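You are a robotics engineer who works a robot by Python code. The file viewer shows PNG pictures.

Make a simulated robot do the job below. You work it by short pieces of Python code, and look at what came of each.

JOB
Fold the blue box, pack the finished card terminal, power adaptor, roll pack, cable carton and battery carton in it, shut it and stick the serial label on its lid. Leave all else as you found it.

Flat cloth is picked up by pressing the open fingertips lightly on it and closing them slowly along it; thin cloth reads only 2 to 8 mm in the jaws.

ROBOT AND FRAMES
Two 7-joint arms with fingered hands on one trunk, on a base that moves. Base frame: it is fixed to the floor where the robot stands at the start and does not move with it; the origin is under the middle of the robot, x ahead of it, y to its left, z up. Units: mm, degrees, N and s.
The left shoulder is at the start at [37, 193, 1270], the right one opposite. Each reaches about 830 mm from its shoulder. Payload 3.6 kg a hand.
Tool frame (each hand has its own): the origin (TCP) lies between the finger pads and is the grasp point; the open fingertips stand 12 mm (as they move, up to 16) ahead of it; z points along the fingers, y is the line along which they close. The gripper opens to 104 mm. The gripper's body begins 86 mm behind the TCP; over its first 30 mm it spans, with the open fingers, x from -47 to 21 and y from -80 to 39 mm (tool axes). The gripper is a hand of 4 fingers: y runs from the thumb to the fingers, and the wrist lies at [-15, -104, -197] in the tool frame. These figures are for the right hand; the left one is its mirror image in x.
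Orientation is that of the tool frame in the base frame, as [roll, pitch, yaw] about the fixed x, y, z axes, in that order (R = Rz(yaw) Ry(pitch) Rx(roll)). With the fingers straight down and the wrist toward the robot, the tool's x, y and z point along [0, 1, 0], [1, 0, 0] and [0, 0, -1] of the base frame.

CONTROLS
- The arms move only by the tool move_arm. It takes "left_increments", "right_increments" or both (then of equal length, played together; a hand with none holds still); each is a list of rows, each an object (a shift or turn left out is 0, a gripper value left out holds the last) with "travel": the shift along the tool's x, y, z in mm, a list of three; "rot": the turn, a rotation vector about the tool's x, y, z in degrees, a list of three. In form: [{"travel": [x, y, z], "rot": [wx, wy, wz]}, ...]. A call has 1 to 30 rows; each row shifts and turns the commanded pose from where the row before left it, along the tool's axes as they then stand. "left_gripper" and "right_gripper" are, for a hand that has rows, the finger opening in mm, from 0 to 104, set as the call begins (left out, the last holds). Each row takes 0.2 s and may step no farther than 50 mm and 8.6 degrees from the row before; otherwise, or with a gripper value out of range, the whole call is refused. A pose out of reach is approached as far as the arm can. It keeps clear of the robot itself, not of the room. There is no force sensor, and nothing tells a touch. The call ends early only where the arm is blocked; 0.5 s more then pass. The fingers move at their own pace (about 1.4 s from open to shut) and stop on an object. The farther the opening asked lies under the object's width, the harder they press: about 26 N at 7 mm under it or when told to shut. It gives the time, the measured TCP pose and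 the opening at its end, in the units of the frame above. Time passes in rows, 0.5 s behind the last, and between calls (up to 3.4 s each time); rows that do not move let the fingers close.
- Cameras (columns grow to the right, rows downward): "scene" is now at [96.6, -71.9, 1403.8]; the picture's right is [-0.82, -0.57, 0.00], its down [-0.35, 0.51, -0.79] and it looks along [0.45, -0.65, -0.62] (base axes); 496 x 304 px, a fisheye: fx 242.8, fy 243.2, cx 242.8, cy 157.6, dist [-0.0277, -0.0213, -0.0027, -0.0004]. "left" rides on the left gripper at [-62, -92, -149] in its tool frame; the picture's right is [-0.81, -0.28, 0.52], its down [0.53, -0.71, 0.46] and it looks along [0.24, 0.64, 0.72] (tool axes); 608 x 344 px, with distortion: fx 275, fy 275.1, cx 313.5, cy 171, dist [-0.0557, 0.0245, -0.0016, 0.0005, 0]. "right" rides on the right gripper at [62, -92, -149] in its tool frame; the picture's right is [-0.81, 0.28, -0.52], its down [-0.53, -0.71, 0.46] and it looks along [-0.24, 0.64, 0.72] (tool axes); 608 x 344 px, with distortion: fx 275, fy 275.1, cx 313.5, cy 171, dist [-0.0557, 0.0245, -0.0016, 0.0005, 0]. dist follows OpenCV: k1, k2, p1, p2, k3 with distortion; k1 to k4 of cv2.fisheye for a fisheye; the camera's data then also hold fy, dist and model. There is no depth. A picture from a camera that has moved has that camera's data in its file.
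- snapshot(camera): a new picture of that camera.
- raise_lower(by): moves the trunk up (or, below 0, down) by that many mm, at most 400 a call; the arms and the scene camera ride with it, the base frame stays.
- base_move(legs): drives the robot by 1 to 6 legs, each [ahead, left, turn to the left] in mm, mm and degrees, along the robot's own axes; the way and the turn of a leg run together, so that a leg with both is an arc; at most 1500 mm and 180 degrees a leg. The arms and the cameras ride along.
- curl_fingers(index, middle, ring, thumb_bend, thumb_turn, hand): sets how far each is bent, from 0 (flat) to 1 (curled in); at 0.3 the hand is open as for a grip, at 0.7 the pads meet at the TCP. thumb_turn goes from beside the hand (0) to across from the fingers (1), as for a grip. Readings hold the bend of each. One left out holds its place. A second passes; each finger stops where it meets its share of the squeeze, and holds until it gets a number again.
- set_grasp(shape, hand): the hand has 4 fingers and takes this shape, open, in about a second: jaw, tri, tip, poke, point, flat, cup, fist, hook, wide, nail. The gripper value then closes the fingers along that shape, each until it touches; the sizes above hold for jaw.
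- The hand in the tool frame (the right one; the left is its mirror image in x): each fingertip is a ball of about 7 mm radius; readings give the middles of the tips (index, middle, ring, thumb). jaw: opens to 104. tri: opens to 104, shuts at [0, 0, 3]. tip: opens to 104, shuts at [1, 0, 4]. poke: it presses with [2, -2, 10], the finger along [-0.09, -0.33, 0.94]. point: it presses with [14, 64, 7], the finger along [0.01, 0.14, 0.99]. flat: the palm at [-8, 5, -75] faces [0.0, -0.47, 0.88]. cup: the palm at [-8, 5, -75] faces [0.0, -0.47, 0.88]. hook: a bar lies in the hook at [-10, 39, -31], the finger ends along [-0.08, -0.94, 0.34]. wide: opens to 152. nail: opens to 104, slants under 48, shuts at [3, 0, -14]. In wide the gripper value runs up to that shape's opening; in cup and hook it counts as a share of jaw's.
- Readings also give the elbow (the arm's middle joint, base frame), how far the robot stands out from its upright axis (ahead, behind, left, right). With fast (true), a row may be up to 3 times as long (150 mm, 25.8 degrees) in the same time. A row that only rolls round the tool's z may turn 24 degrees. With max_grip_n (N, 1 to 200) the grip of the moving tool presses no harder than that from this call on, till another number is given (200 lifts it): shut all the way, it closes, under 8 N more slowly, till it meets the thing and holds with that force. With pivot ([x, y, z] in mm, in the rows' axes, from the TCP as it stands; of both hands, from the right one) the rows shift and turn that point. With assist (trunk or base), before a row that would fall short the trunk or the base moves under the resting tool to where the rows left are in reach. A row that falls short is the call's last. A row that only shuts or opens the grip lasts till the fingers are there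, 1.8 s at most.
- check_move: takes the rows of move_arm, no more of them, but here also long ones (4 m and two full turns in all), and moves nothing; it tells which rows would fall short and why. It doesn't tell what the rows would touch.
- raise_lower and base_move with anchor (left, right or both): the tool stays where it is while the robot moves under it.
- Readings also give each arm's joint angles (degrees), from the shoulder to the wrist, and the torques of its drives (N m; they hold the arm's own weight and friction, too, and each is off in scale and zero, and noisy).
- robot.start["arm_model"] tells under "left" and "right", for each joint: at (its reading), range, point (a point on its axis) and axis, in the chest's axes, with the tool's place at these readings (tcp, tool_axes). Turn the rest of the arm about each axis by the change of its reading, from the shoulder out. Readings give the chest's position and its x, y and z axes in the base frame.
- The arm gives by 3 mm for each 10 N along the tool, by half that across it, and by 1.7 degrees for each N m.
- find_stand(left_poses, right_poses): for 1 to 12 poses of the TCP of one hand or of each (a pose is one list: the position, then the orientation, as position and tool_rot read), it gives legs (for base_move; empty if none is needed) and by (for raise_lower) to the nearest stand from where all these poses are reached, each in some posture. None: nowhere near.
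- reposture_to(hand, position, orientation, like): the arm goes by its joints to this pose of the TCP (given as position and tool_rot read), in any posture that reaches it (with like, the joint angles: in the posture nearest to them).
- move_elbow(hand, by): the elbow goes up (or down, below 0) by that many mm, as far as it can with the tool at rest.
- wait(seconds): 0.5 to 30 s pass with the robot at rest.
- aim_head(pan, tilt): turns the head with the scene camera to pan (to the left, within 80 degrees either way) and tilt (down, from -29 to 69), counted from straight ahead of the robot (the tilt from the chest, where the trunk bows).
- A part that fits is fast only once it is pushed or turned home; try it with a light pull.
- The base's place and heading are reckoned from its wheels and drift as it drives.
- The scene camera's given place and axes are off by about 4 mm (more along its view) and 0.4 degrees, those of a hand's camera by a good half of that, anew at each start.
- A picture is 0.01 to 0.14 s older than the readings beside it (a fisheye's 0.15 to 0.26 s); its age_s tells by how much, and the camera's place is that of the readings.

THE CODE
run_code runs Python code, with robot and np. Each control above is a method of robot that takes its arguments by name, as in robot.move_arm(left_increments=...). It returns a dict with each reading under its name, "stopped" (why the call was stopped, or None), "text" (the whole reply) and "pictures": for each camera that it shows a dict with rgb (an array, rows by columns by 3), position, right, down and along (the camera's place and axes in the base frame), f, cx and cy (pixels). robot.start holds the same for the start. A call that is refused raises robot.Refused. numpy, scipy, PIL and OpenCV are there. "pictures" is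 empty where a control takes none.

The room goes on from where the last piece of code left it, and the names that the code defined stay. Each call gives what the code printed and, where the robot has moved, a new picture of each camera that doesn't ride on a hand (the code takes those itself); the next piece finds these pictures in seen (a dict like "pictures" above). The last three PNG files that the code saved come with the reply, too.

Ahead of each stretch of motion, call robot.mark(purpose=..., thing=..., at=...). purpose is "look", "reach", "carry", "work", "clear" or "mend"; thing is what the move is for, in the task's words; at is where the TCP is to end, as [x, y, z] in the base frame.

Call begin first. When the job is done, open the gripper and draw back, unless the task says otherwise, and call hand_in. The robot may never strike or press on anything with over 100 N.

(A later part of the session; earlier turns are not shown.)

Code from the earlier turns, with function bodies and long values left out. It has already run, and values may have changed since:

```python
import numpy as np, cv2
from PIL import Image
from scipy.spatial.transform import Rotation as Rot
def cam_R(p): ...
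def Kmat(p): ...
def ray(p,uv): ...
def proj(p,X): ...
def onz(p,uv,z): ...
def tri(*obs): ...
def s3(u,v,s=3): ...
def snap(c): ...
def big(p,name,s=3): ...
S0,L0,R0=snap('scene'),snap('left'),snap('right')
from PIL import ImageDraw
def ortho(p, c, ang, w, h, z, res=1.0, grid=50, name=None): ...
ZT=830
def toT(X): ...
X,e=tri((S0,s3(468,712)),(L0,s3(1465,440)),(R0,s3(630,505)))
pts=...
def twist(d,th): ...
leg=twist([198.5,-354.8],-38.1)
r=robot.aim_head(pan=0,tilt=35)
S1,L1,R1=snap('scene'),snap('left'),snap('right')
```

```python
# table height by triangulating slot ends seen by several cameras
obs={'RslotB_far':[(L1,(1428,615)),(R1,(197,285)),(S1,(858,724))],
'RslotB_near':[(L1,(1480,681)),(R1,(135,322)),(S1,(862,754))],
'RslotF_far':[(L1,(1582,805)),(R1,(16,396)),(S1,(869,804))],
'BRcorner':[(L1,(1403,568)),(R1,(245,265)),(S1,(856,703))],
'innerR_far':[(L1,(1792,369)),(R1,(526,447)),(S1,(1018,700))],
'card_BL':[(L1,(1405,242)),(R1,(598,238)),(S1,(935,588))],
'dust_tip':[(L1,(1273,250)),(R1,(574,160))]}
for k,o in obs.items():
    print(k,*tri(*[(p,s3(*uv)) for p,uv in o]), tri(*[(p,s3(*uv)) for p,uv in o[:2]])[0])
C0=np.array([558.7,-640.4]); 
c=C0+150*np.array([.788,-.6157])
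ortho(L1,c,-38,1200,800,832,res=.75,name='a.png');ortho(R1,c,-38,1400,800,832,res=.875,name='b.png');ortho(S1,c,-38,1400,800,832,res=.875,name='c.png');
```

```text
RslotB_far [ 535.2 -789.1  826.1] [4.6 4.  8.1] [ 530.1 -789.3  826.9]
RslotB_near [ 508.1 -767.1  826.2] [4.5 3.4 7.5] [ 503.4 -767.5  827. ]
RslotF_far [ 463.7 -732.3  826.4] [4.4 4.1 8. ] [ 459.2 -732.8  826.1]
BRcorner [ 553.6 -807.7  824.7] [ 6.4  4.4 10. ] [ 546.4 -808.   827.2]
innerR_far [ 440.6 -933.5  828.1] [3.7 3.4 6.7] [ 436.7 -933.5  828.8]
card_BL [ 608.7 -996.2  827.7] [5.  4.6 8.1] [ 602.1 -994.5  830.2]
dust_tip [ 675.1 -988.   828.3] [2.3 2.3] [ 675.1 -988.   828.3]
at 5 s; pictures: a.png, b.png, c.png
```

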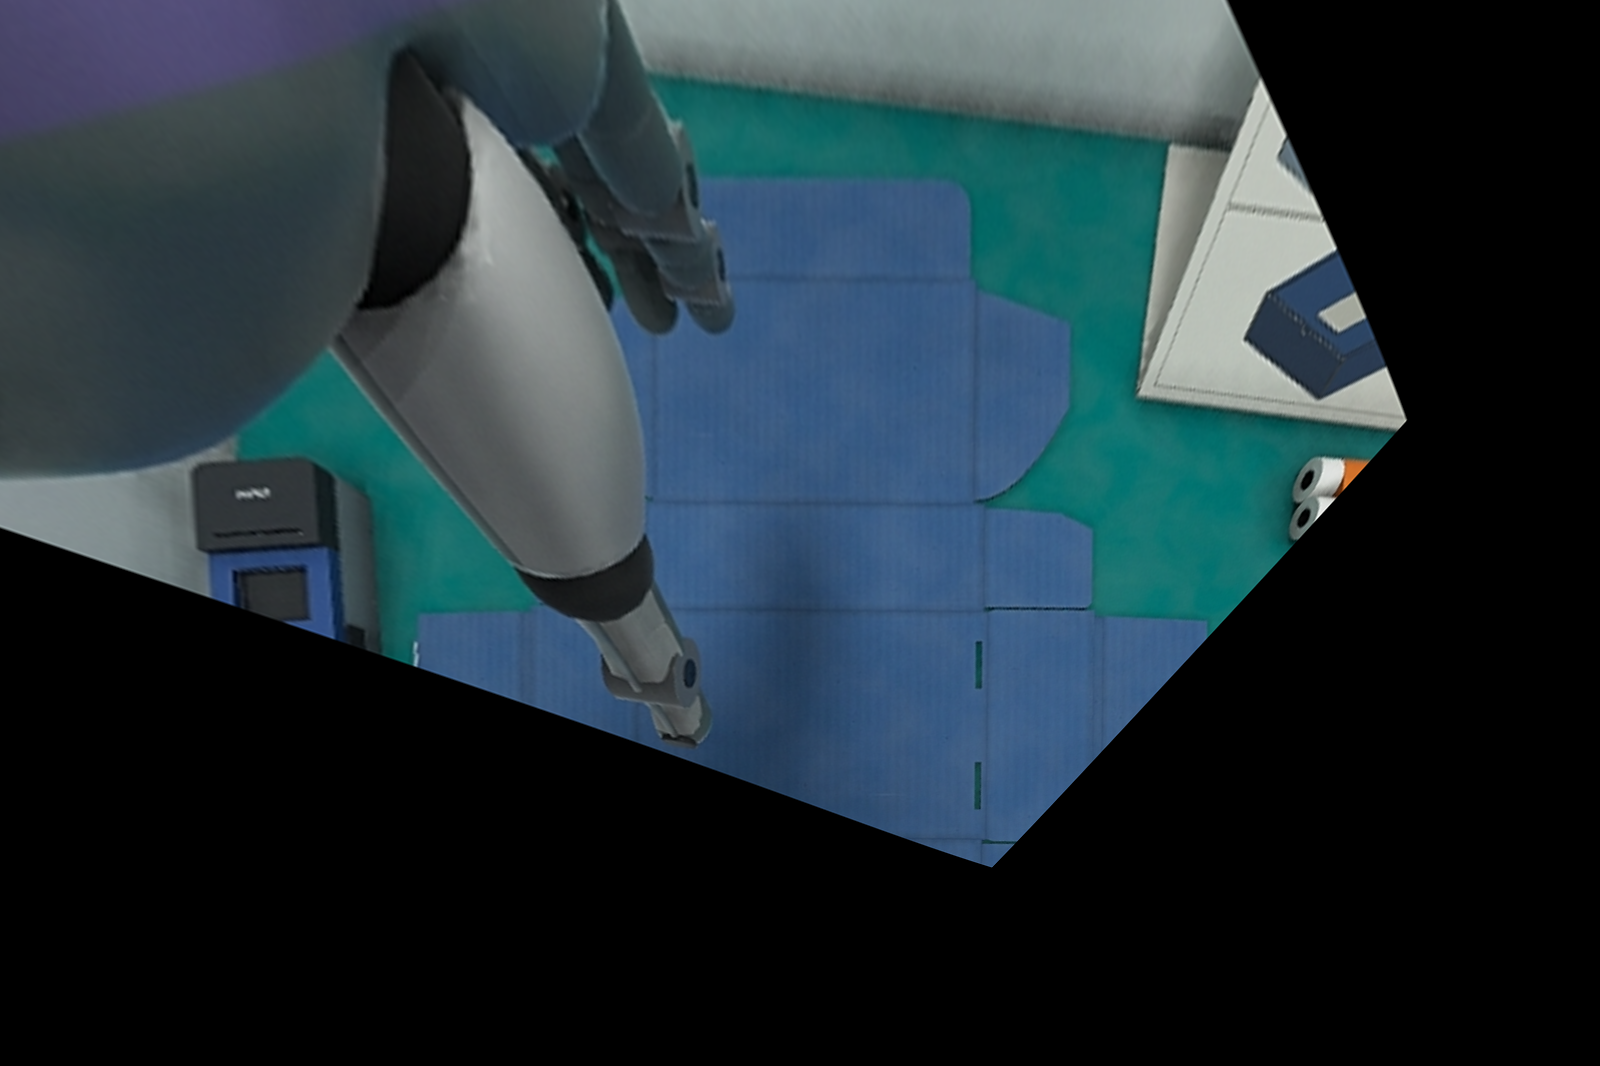

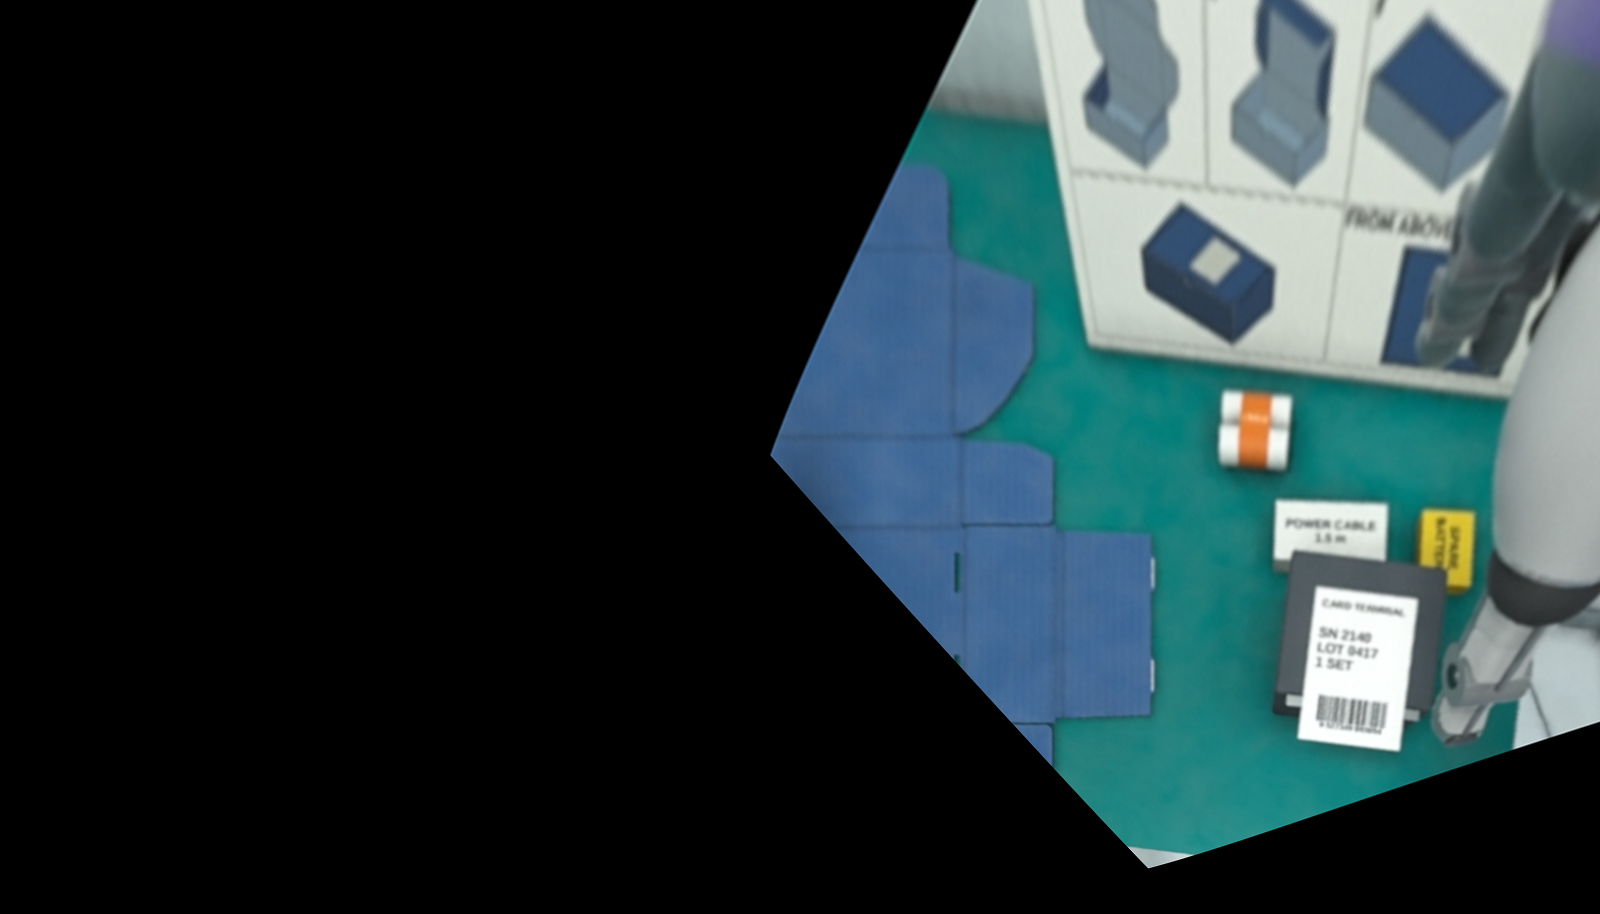

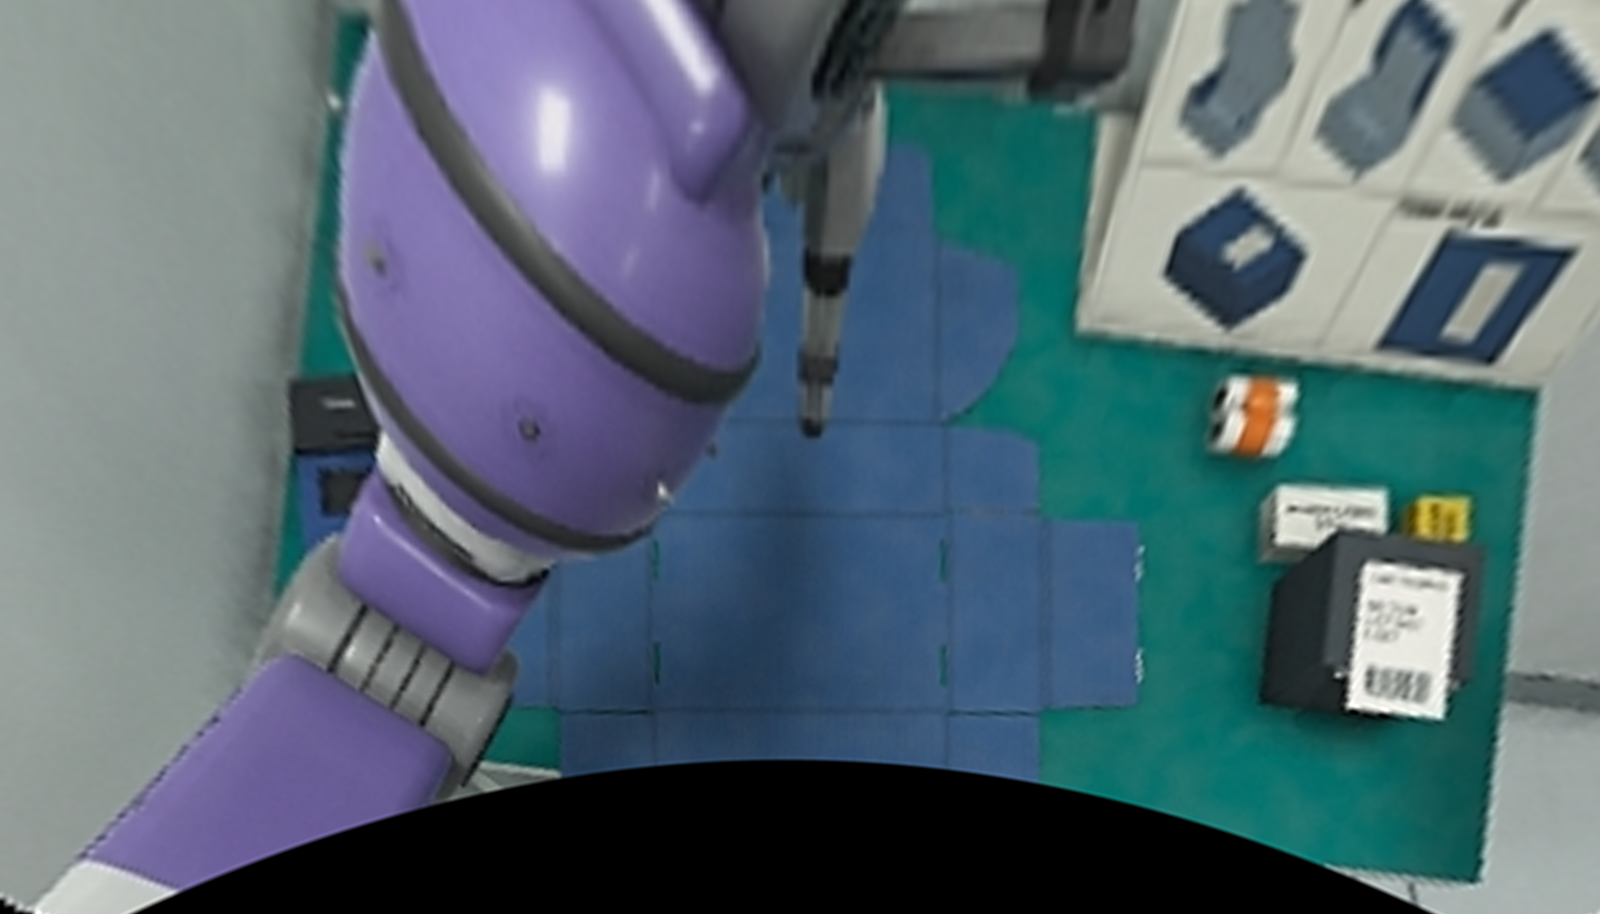

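```python
BL=np.array([604,-995,830.])
TR,e=tri((R1,s3(1362,288)),(S1,s3(1244,370)));print(TR,e)
BR=onz(S1,s3(1221,597),828); print(BR)
def plane(p,O,ex,ey,w,h,res=.25):
    W,H=int(w/res),int(h/res)
    uu,vv=np.meshgrid(np.arange(W)*res,(H-np.arange(H))*res)
    X=O+uu.reshape(-1,1)*ex+vv.reshape(-1,1)*ey
    uv=proj(p,X).astype(np.float32)
    return cv2.remap(p['rgb'],uv[:,0].reshape(H,W),uv[:,1].reshape(H,W),cv2.INTER_LANCZOS4)
ex=np.array([-.7071,-.7071,0]); v=TR-BL; w=v@ex; ey=v-w*ex; h=np.linalg.norm(ey); ey/=h; print(w,h,ey)
Image.fromarray(plane(R1,BL-10*ex-10*ey,ex,ey,w+20,h+20,.3)).save('a.png')
ims=[snap('scene') for i in range(6)]
Sm=dict(ims[0]); Sm['rgb']=np.mean([i['rgb'] for i in ims],0).astype(np.uint8)
Image.fromarray(plane(Sm,BL-10*ex-10*ey,ex,ey,w+20,h+20,.3)).save('b.png')
```

```text
[  432.  -1432.6  1073. ] [0.4 0.4]
[  323.1 -1285.1   828. ]
431.04181455935117 307.11386052875605 [ 0.4 -0.4  0.8]
at 5 s; pictures: a.png, b.png
```

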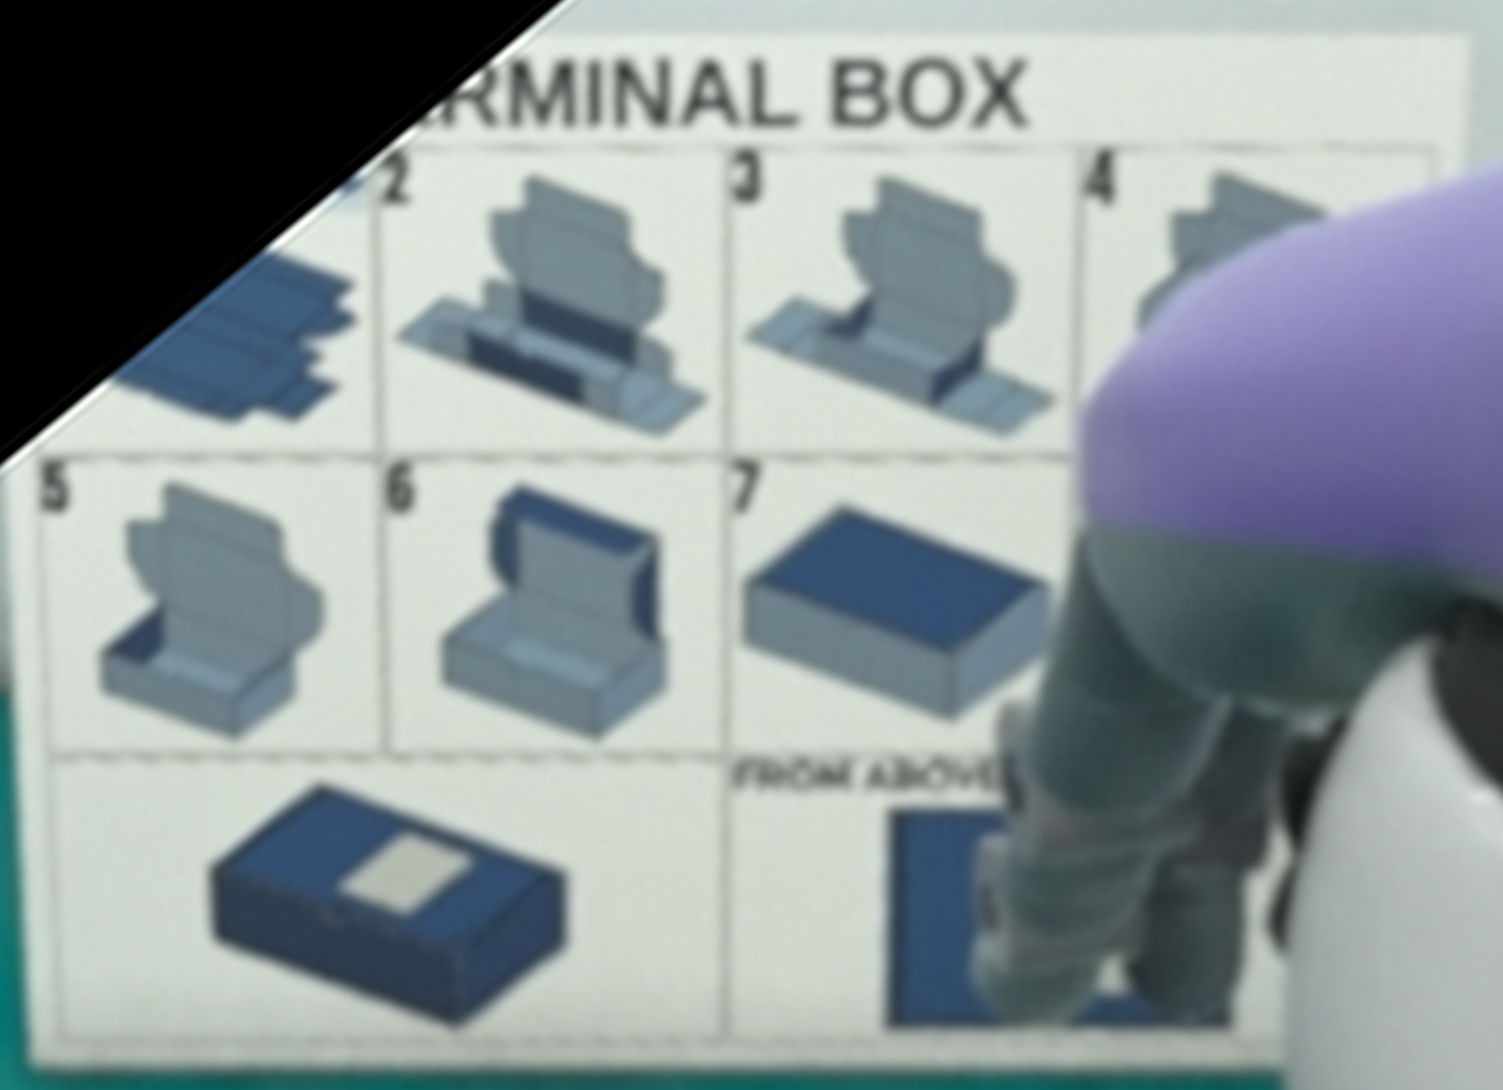

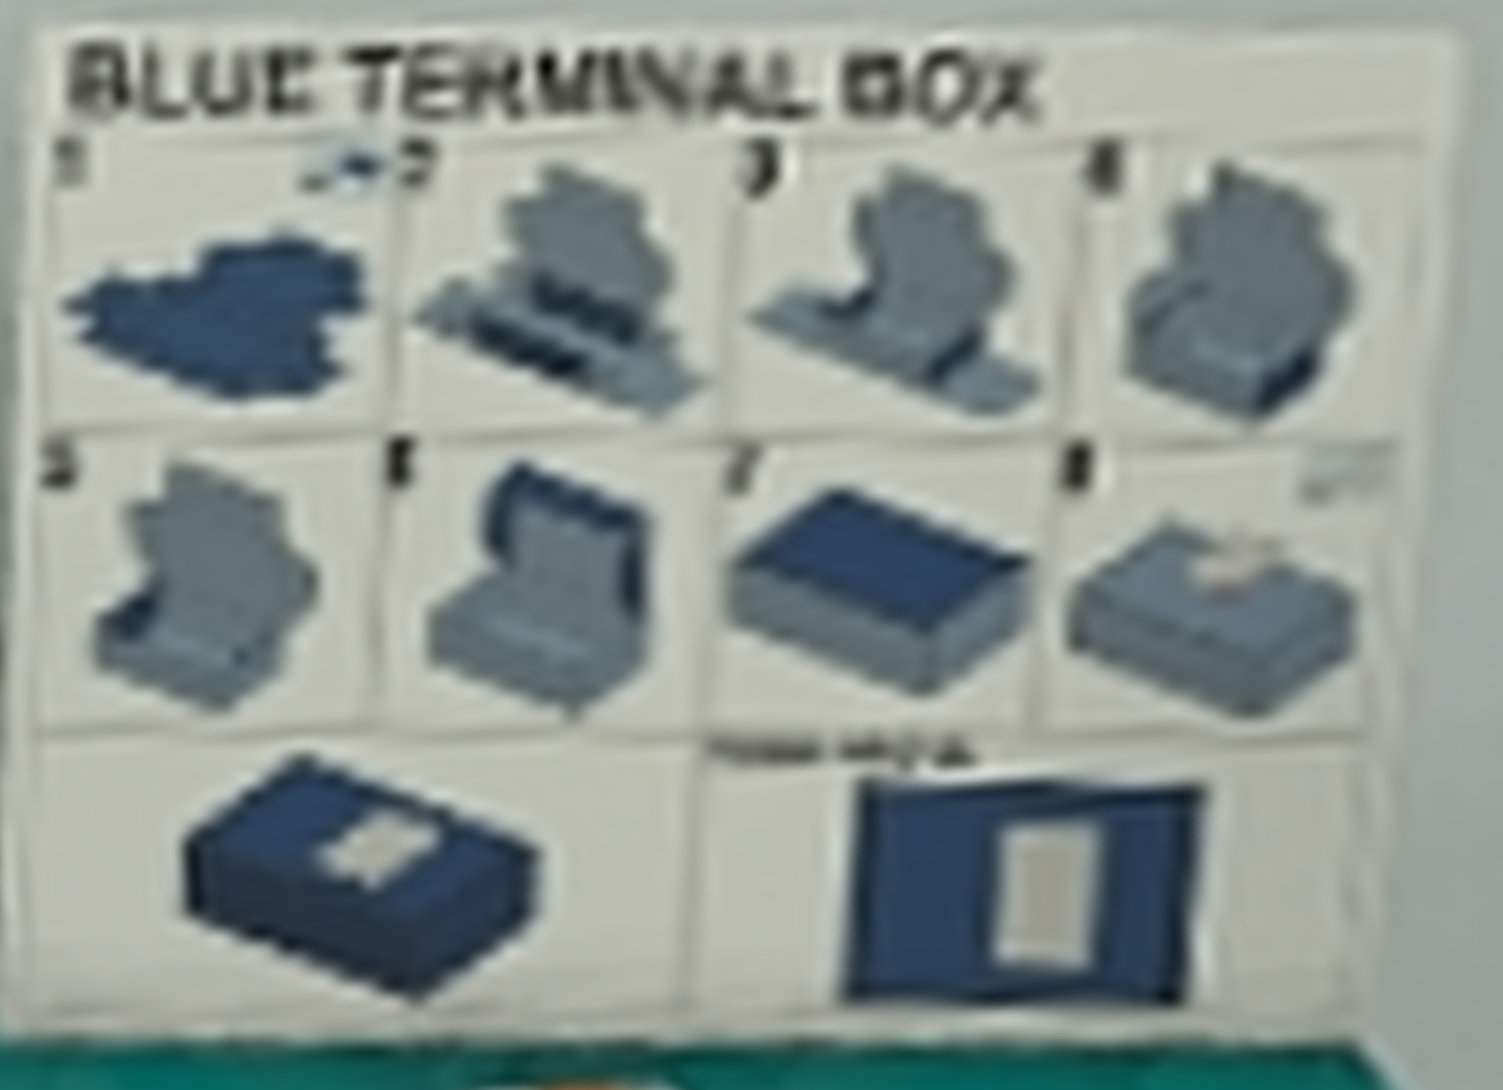

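```python
HW=-38.0
RW=Rot.from_euler('z',HW,degrees=True).as_matrix()
OW=np.array([558.7,-640.4,825.0])+RW@np.array([7,-10,0])
def w2b(X): return np.array(X,float)@RW.T+OW
def b2w(X): return (np.array(X,float)-OW)@RW
def camW(p):
    q=dict(p); q['position']=b2w(p['position'])
    for k in ['right','down','along']: q[k]=np.array(p[k])@RW
    return q
def avgsnap(c,n=3):
    ims=[snap(c) for i in range(n)]; q=dict(ims[-1]); q['rgb']=np.mean([i['rgb'] for i in ims],0).round().astype(np.uint8); return q
def orthoW(q,xr,yr,z,res=.5,name=None,grid=50,gain=None):
    xs=np.arange(xr[1],xr[0],-res); ys=np.arange(yr[1],yr[0],-res)
    YY,XX=np.meshgrid(ys,xs)
    uv=proj(q,np.c_[XX.ravel(),YY.ravel(),np.full(XX.size,z)]).astype(np.float32)
    im=cv2.remap(q['rgb'],uv[:,0].reshape(XX.shape),uv[:,1].reshape(XX.shape),cv2.INTER_CUBIC)
    if name:
        o=im.copy()
        if gain: o=np.clip((o.astype(float)-gain[0])*gain[1],0,255).astype(np.uint8)
        I=Image.fromarray(o); d=ImageDraw.Draw(I)
        for x in np.arange(np.ceil(xr[0]/grid)*grid,xr[1],grid):
            v=(xr[1]-x)/res; d.text((2,v-5),str(int(x)),fill='yellow')
            for y in np.arange(np.ceil(yr[0]/grid)*grid,yr[1],grid):
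                u=(yr[1]-y)/res; d.line([u-3,v,u+3,v],fill='red'); d.line([u,v-3,u,v+3],fill='red')
        for y in np.arange(np.ceil(yr[0]/grid)*grid,yr[1],grid): d.text(((yr[1]-y)/res-8,2),str(int(y)),fill='yellow')
        I.save(name)
    return im,xs,ys
Lw,Rw,Sw=camW(avgsnap('left',5)),camW(avgsnap('right',5)),camW(avgsnap('scene',5))
from scipy.ndimage import gaussian_filter1d as gf
def crease(q,axis,pos,span,z=3,half=16):
    if axis=='x': im,xs,ys=orthoW(q,(pos-half,pos+half),span,z,.25); pr=im[...,2].astype(float).mean(1); c=xs
    else: im,xs,ys=orthoW(q,span,(pos-half,pos+half),z,.25); pr=im[...,2].astype(float).mean(0); c=ys
    d=gf(pr,3)-gf(pr,20); i=np.argmin(d[10:-10])+10; return round(c[i],1),round(d[i],1)
for nm,q in [('L',Lw),('R',Rw),('S',Sw)]:
    print(nm,'back',[crease(q,'x',88,s) for s in [(-120,-70),(-60,0),(0,50)]],'front',[crease(q,'x',-86,s) for s in [(-120,-80),(-50,0),(50,110)]])
    print('  lid',[crease(q,'x',168,s) for s in [(-110,-60),(0,60)]],'tuck',[crease(q,'x',336,s) for s in [(-110,-60),(-50,20)]])
    print('  Rside',crease(q,'y',-132,(-22,22)),'Lside',crease(q,'y',132,(-22,22)),'ear',crease(q,'y',-129,(100,160)),'dust',[crease(q,'y',-122,s) for s in [(180,240),(260,320)]],crease(q,'y',120,(180,280)))
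orthoW(Lw,(-130,470),(-350,450),3,.5,'a.png',gain=(20,1.6));
```

```text
L back [(np.float64(86.2), np.float64(-9.3)), (np.float64(86.8), np.float64(-8.4)), (np.float64(87.5), np.float64(-7.6))] front [(np.float64(-99.2), np.float64(-17.7)), (np.float64(-79.5), np.float64(-10.6)), (np.float64(-72.5), np.float64(0.0))]
  lid [(np.float64(167.0), np.float64(-9.8)), (np.float64(168.2), np.float64(-8.1))] tuck [(np.float64(337.2), np.float64(-6.2)), (np.float64(337.8), np.float64(-6.4))]
  Rside (np.float64(-130.5), np.float64(-8.7)) Lside (np.float64(134.8), np.float64(-5.1)) ear (np.float64(-128.2), np.float64(-8.8)) dust [(np.float64(-121.0), np.float64(-8.6)), (np.float64(-122.2), np.float64(-8.5))] (np.float64(121.5), np.float64(-6.1))
R back [(np.float64(84.0), np.float64(-7.3)), (np.float64(84.0), np.float64(-5.6)), (np.float64(100.8), np.float64(-0.4))] front [(np.float64(-72.5), np.float64(0.0)), (np.float64(-72.5), np.float64(0.0)), (np.float64(-72.5), np.float64(0.0))]
  lid [(np.float64(163.8), np.float64(-6.6)), (np.float64(164.0), np.float64(-3.3))] tuck [(np.float64(330.2), np.float64(-3.4)), (np.float64(349.5), np.float64(-2.0))]
  Rside (np.float64(-131.2), np.float64(-7.4)) Lside (np.float64(145.5), np.float64(0.0)) ear (np.float64(-128.5), np.float64(-7.5)) dust [(np.float64(-121.0), np.float64(-7.0)), (np.float64(-122.0), np.float64(-6.3))] (np.float64(133.5), np.float64(0.0))
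S back [(np.float64(95.5), np.float64(-4.9)), (np.float64(95.2), np.float64(-4.9)), (np.float64(96.0), np.float64(-4.4))] front [(np.float64(-77.5), np.float64(-5.5)), (np.float64(-77.2), np.float64(-4.8)), (np.float64(-76.5), np.float64(-4.5))]
  lid [(np.float64(176.5), np.float64(-5.5)), (np.float64(177.8), np.float64(-4.1))] tuck [(np.float64(347.5), np.float64(-0.7)), (np.float64(322.8), np.float64(-5.0))]
  Rside (np.float64(-122.0), np.float64(-3.8)) Lside (np.float64(143.0), np.float64(-3.5)) ear (np.float64(-118.5), np.float64(-4.0)) dust [(np.float64(-110.5), np.float64(-3.4)), (np.float64(-111.2), np.float64(-3.5))] (np.float64(106.8), np.float64(-0.3))
at 5 s; pictures: a.png
```

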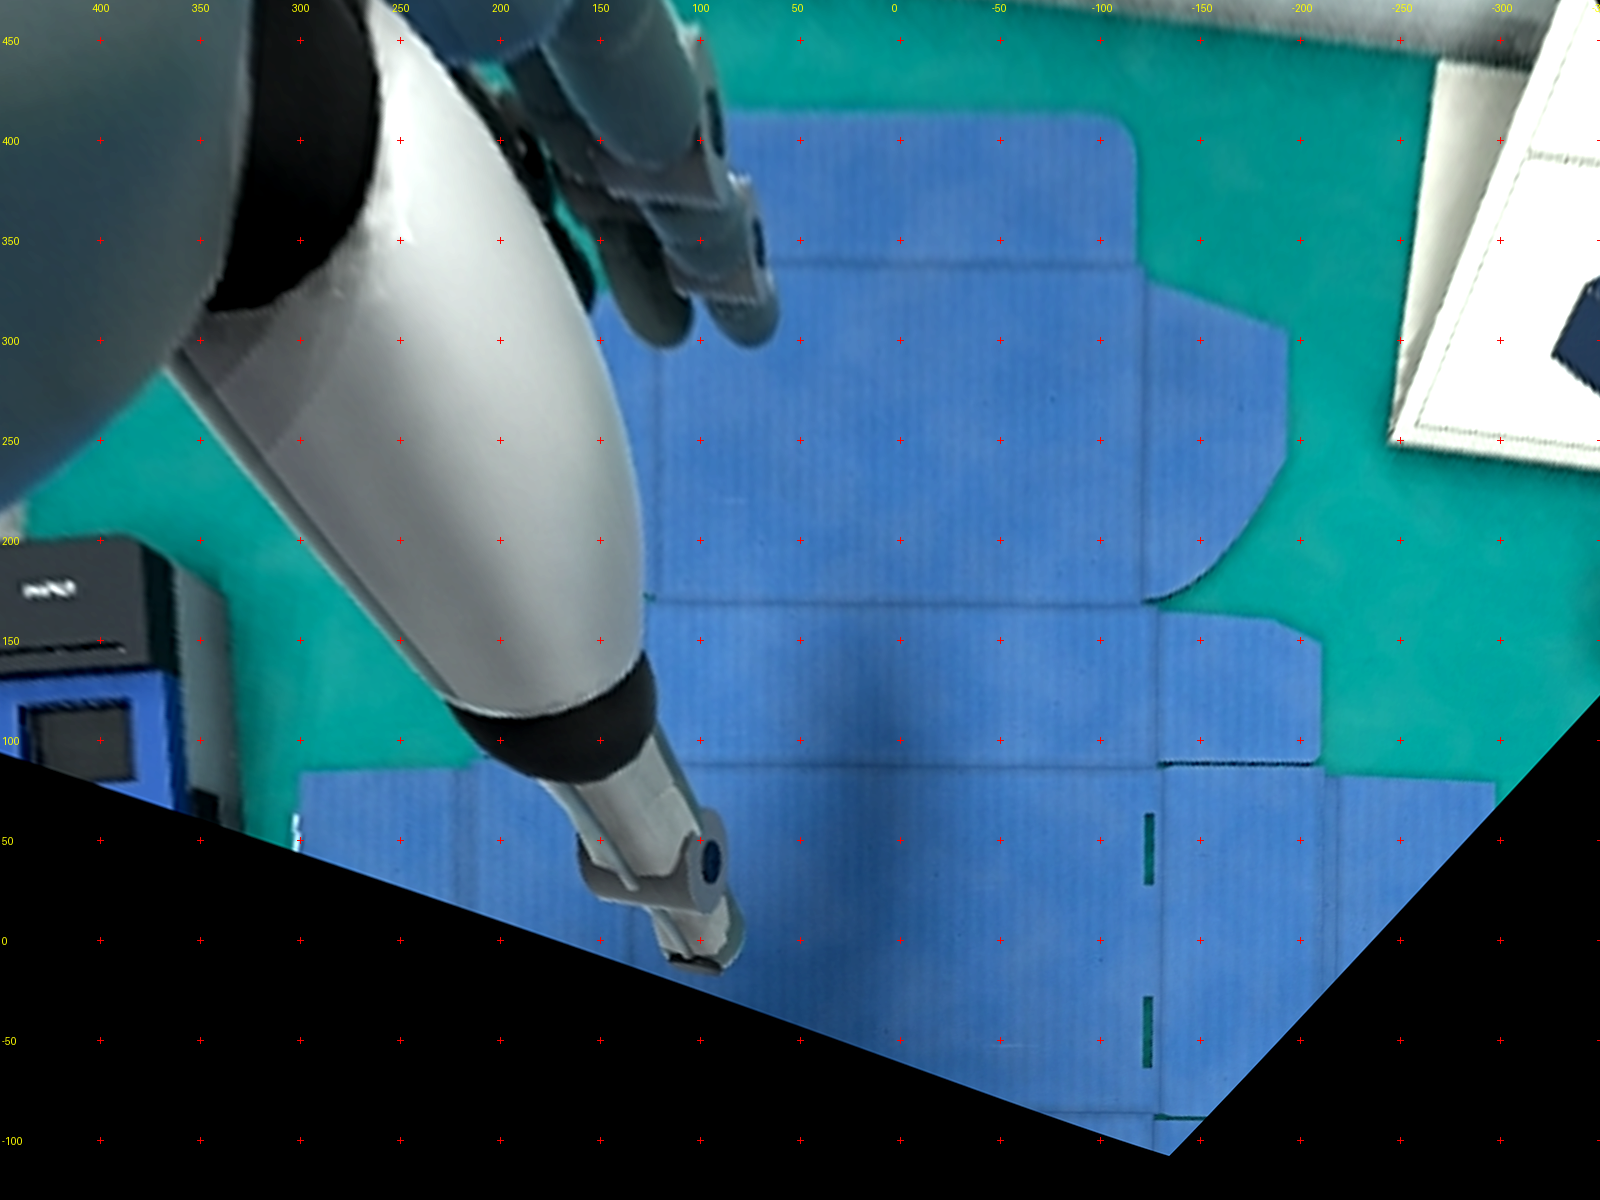

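```python
from scipy.spatial.transform import Slerp
ST={'r':None}; CMD={}
def rd(r):
    if 'left_position' in r: ST['r']=r
    return r
def meas(h,r=None):
    r=r or ST['r']; return b2w(r[h+'_position']), RW.T@Rot.from_euler('xyz',r[h+'_tool_rot'],degrees=True).as_matrix()
def sync(*hs):
    for h in hs or ('left','right'): CMD[h]=meas(h)
def tips(h,r=None):
    r=r or ST['r']; p,R=meas(h,r); return p+np.array(r[h+'_fingertips'])@R.T
RD=np.array([[0,1,0],[1,0,0],[0,0,-1.]]).T
def rx(a): return Rot.from_euler('x',a,degrees=True).as_matrix()
def ry(a): return Rot.from_euler('y',a,degrees=True).as_matrix()
def rz(a): return Rot.from_euler('z',a,degrees=True).as_matrix()
def ori(yaw=0,pitch=0,roll=0): return rz(yaw)@rx(roll)@ry(-pitch)@RD
def at(pt,R,off=(0,0,0)): return (np.array(pt,float)-R@np.array(off,float),R)
def ang(Ra,Rb): return np.degrees(Rot.from_matrix(Ra.T@Rb).magnitude())
def seg(a,b,v=40,w=8,n=None,off=(0,0,0)):
    off=np.array(off,float)
    if n is None: n=max(1,int(np.ceil(max(np.linalg.norm(b[0]-a[0])/v,ang(a[1],b[1])/w)-1e-6)))
    s=Slerp([0,1],Rot.from_matrix([a[1],b[1]])); pa=a[0]+a[1]@off; pb=b[0]+b[1]@off
    out=[]
    for t in np.arange(1,n+1)/n:
        R=s(t).as_matrix(); out.append((pa+(pb-pa)*t-R@off,R))
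    return out
def path(h,*wps,v=40,w=8,off=(0,0,0),start=None):
    cur=start or CMD[h]; out=[]
    for wp in wps:
        vv=wp[2] if len(wp)>2 else v
        out+=seg(cur,wp[:2],vv,w,off=off); cur=out[-1]
    return out
def rows(start,ps):
    out=[]; p,R=start
    for q,Q in ps:
        out.append({'travel':[float(x) for x in R.T@(q-p)],'rot':[float(x) for x in Rot.from_matrix(R.T@Q).as_rotvec(degrees=True)]}); p,R=q,Q
    return out
def show(hs=('left','right')):
    r=ST['r']
    for h in hs:
        p,R=meas(h); print(h,'tcp',p,'meas-cmd',p-CMD[h][0],'rot err %.1f'%ang(R,CMD[h][1]),'open',r[h+'_opening'],'elbow',b2w(r[h+'_elbow']),'\n   tips',tips(h).round(1).tolist(),'\n   q',r[h+'_joint angles'],'tau',r[h+'_joint torques'])
def go(L=None,R=None,lg=None,rg=None,quiet=False,**kw):
    n=max(len(L or []),len(R or []))
    if L: L=L+[L[-1]]*(n-len(L))
    if R: R=R+[R[-1]]*(n-len(R))
    for i in range(0,n,30):
        a=dict(kw)
        if L: a['left_increments']=rows(CMD['left'],L[i:i+30])
        if R: a['right_increments']=rows(CMD['right'],R[i:i+30])
        if lg is not None and L: a['left_gripper']=lg
        if rg is not None and R: a['right_gripper']=rg
        r=rd(robot.move_arm(**a))
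        if L: CMD['left']=L[i:i+30][-1]
        if R: CMD['right']=R[i:i+30][-1]
        if r['stopped']:
            print('STOPPED',r['stopped']); print(r['text'][:600]); show(); 
            sync(*([ 'left'] if L else [])+(['right'] if R else [])); raise RuntimeError('stopped')
    if not quiet: show([h for h,x in (('left',L),('right',R)) if x])
    return r
def chk(L=None,R=None):
    a={}; n=max(len(L or []),len(R or []))
    if L: a['left_increments']=rows(CMD['left'],[x[:2] for x in L+[L[-1]]*(n-len(L))])
    if R: a['right_increments']=rows(CMD['right'],[x[:2] for x in R+[R[-1]]*(n-len(R))])
    r=robot.check_move(**a); print(r['text']); return r
def mark(purpose,thing,p): robot.mark(purpose=purpose,thing=thing,at=[float(round(x)) for x in w2b(p)])
rd(r:=robot.snapshot(camera='scene')); print(r.keys())
```

```text
dict_keys(['stopped', 'text', 'taken', 'pictures'])
at 5 s; pictures: none, as the robot has not moved
```

```python
mark('reach','blue box',[0,-30,3])
rd(robot.aim_head(pan=0,tilt=52))
rd(robot.set_grasp(shape='poke',hand='right'))
rd(robot.set_grasp(shape='nail',hand='left'))
sync(); show(); print(ST['r']['text'])
big(avgsnap('left'),'b.png',2);big(avgsnap('right'),'c.png',2);big(avgsnap('scene'),'a.png')
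r=chk(L=[at([-175,110,-5],ori(-20,45),[0,-40,0])],R=[at([-10,-30,3],ori(30,0),[2,-2,10])])
print(r.keys())
```

```text
left tcp [ 15.9   0.8 249.7] meas-cmd [0. 0. 0.] rot err 0.0 open 103.4 elbow [-181.7  210.1  251.3] 
   tips [[73.1, -0.4, 246.9], [13.3, 9.5, 295.6], [9.4, 25.9, 300.5], [-43.4, 1.3, 247.6]] 
   q [64.8, 5.1, -42.1, 110.6, 12.4, -115.1, 46.4] tau [18.75, -1.81, 5.55, 2.86, -0.17, 0.19, 0.29]
right tcp [ -88.5 -453.9  287.9] meas-cmd [0. 0. 0.] rot err 0.0 open 0.0 elbow [-429.9 -465.3  320.4] 
   tips [[-88.6, -452.1, 284.4], [-92.6, -463.5, 334.4], [-95.8, -478.8, 342.9], [-91.6, -448.1, 328.7]] 
   q [9.2, 63.4, 38.9, 113.6, 69.5, -89.9, 5.7] tau [4.71, 14.09, 5.76, 1.57, -0.21, 0.58, 0.08]
clock: 8.5
left_position: [571.1, -661.7, 1074.7]
left_tool_rot: [-179.9, 0.0, 51.4]
left_opening: 103.4
left_shape: nail
left_bend: [0.31, 0.92, 0.92, 0.3, 0.97]
left_fingertips: [[-0.7, 57.2, 2.7], [8.6, -2.8, -45.9], [25.0, -6.8, -50.8], [-0.2, -59.3, 2.2]]
left_joint angles: [64.8, 5.1, -42.1, 110.6, 12.4, -115.1, 46.4]
left_joint torques: [18.75, -1.81, 5.55, 2.86, -0.17, 0.19, 0.29]
left_elbow: [544.2, -375.2, 1076.3]
right_position: [208.9, -955.8, 1112.9]
right_tool_rot: [-180.0, 0.0, 51.5]
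right_opening: 0.0
right_shape: poke
right_bend: [0.71, 0.93, 0.95, 1.0, 1.0]
right_fingertips: [[1.8, -0.1, 3.5], [-9.6, -4.0, -46.5], [-25.0, -7.1, -55.0], [5.8, -3.2, -40.8]]
right_joint angles: [9.2, 63.4, 38.9, 113.6, 69.5, -89.9, 5.7]
right_joint torques: [4.71, 14.09, 5.76, 1.57, -0.21, 0.58, 0.08]
right_elbow: [-67.2, -754.6, 1145.4]
trunk travel left (down, up): [-493.0, 43.0]
robot x, y, heading: [197.8, -351.7, -38.5]
stands out: [552.0, 260.0, 271.0, 555.0]
chest position: [210.2, -364.7, 1275.3]
chest axes: [[0.7488, -0.5985, -0.2848], [0.6243, 0.7812, 0.0], [0.2224, -0.1778, 0.9586]]
head pan, tilt: [0.0, 52.0]
every row is in reach
left fingertips at the last pose, as now bent (base frame): [[526.0, -518.0, 886.0], [492.0, -447.0, 878.0], [502.0, -433.0, 878.0], [482.0, -447.0, 804.0]]
right fingertips at the last pose, as now bent (base frame): [[535.0, -670.0, 835.0], [529.0, -680.0, 885.0], [524.0, -696.0, 893.0], [532.0, -666.0, 879.0]]
dict_keys(['stopped', 'text', 'every row is in reach', 'left fingertips at the last pose, as now bent (base frame)', 'right fingertips at the last pose, as now bent (base frame)', 'pictures'])
at 9 s; pictures: scene, b.png, c.png, a.png
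```

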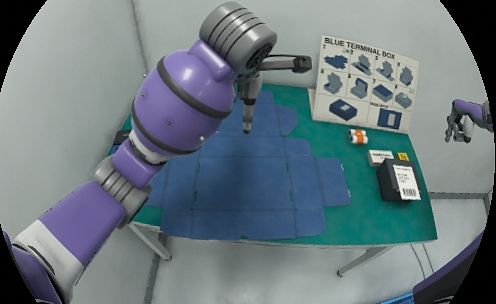

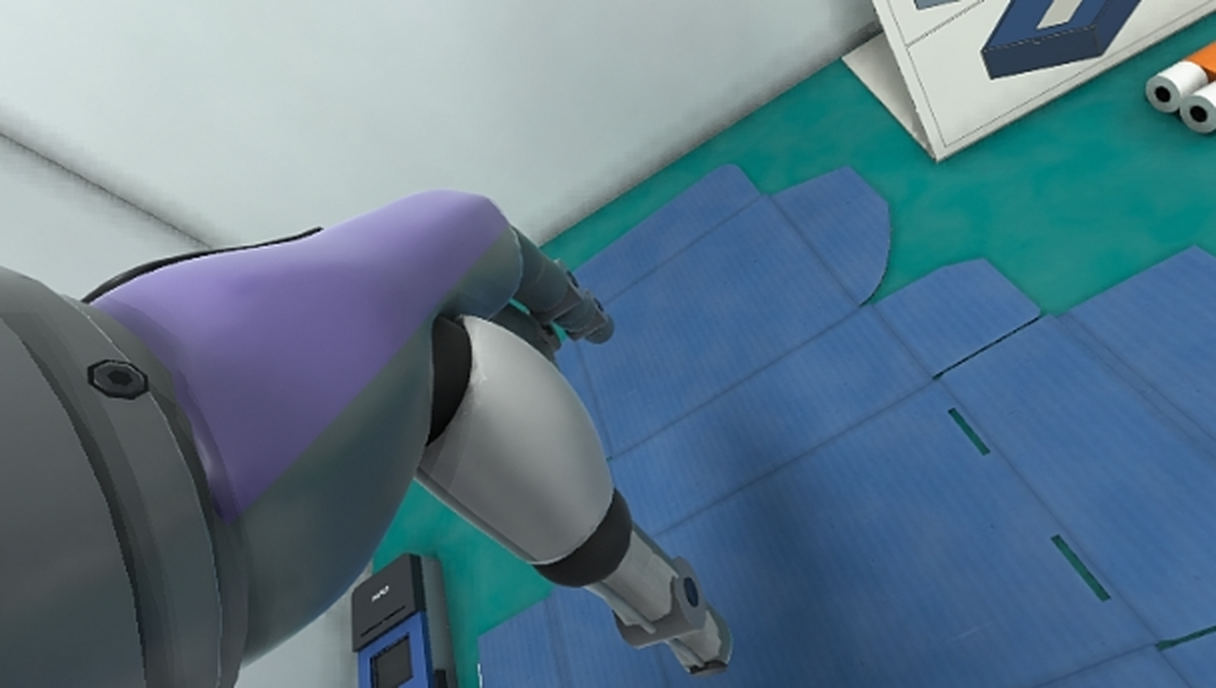

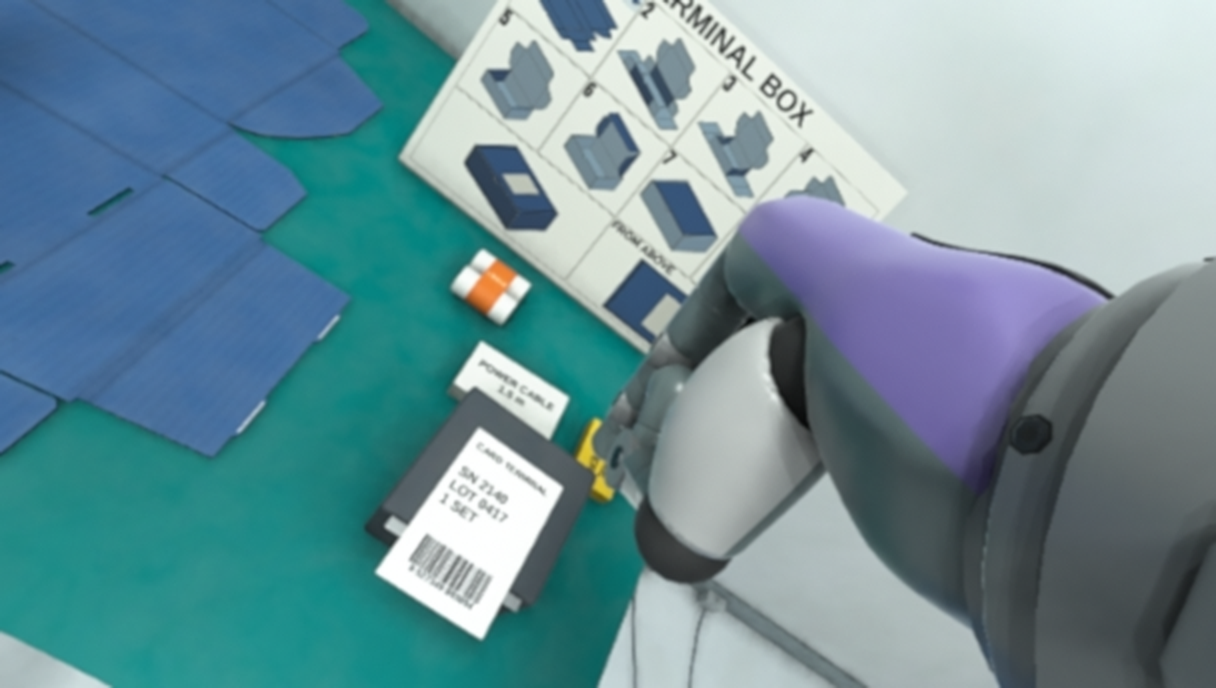

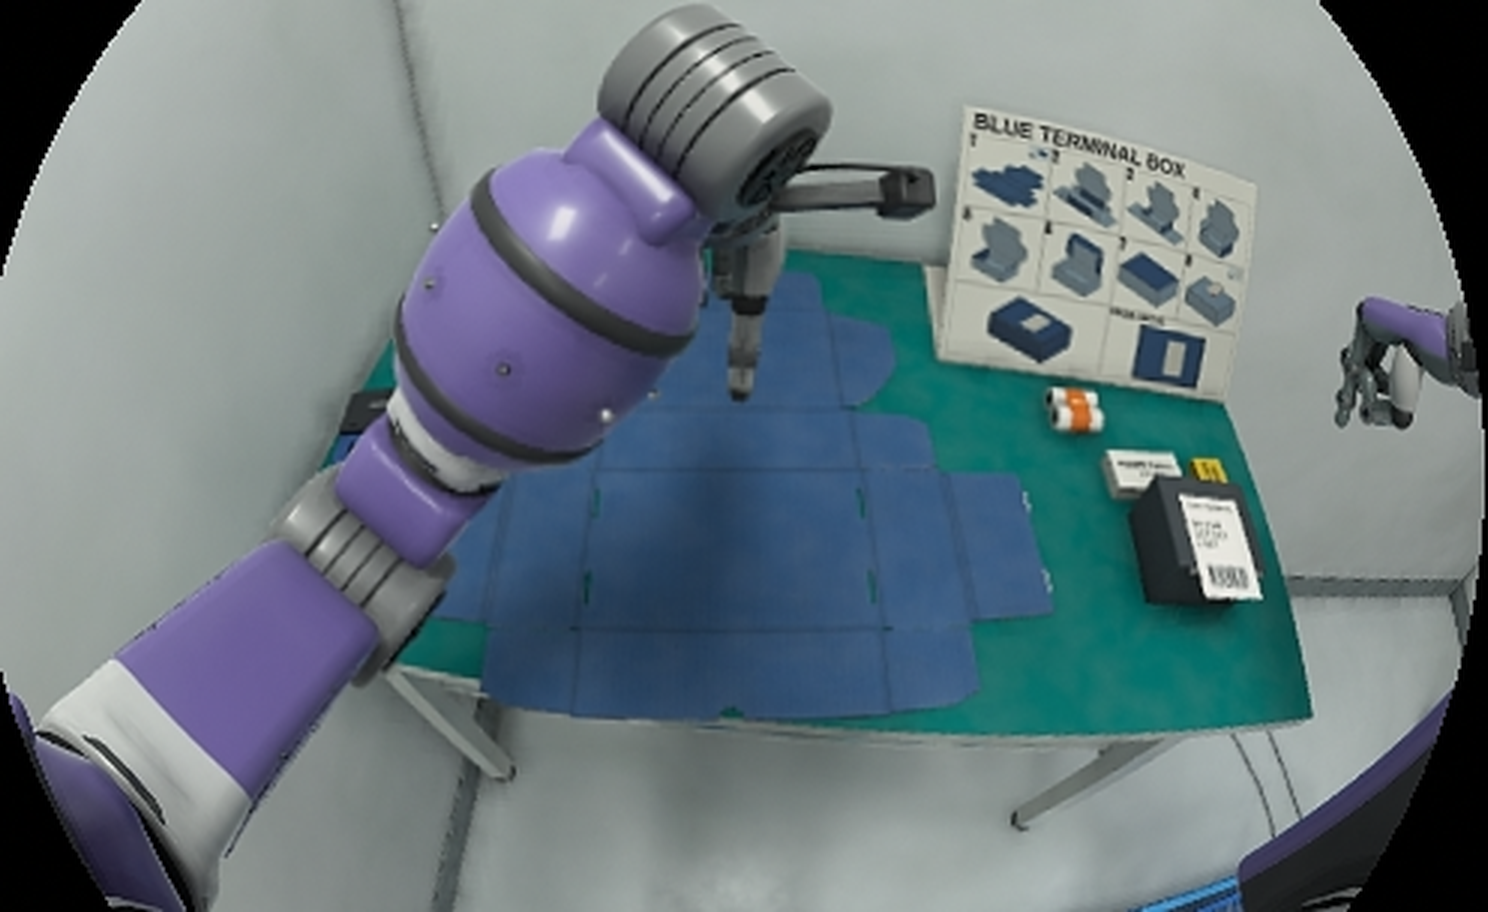

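```python
Sw=camW(avgsnap('scene',5))
print('back',crease(Sw,'x',88,(-120,50)),'front',crease(Sw,'x',-86,(-120,110)),'R',crease(Sw,'y',-132,(-22,22)),'L',crease(Sw,'y',132,(-22,22)))
orthoW(Sw,(-220,250),(-350,450),3,.5,'a.png',gain=(20,1.6));
PK=np.array([1.8,-0.1,3.5]); TH=np.array([-0.2,-59.3,2.2])
Rh=ori(30,0); Rl=ori(-35,55)
PR=path('right',at([0,-200,200],ori(20,0),PK),at([35,-30,45],Rh,PK),v=45)
PL=path('left',at([-150,90,120],ori(-20,30),TH),at([-200,125,15],Rl,TH),v=40,off=TH)
print(len(PR),len(PL)); chk(PL,PR);
```

```text
back (np.float64(94.0), np.float64(-5.0)) front (np.float64(-78.5), np.float64(-4.7)) R (np.float64(-123.2), np.float64(-4.6)) L (np.float64(140.8), np.float64(-4.2))
13 9
every row is in reach
left fingertips at the last pose, as now bent (base frame): [[497.0, -495.0, 934.0], [484.0, -421.0, 913.0], [497.0, -409.0, 911.0], [478.0, -430.0, 839.0]]
right fingertips at the last pose, as now bent (base frame): [[568.0, -697.0, 870.0], [562.0, -708.0, 920.0], [557.0, -723.0, 928.0], [566.0, -693.0, 914.0]]
at 9 s; pictures: scene, a.png
```

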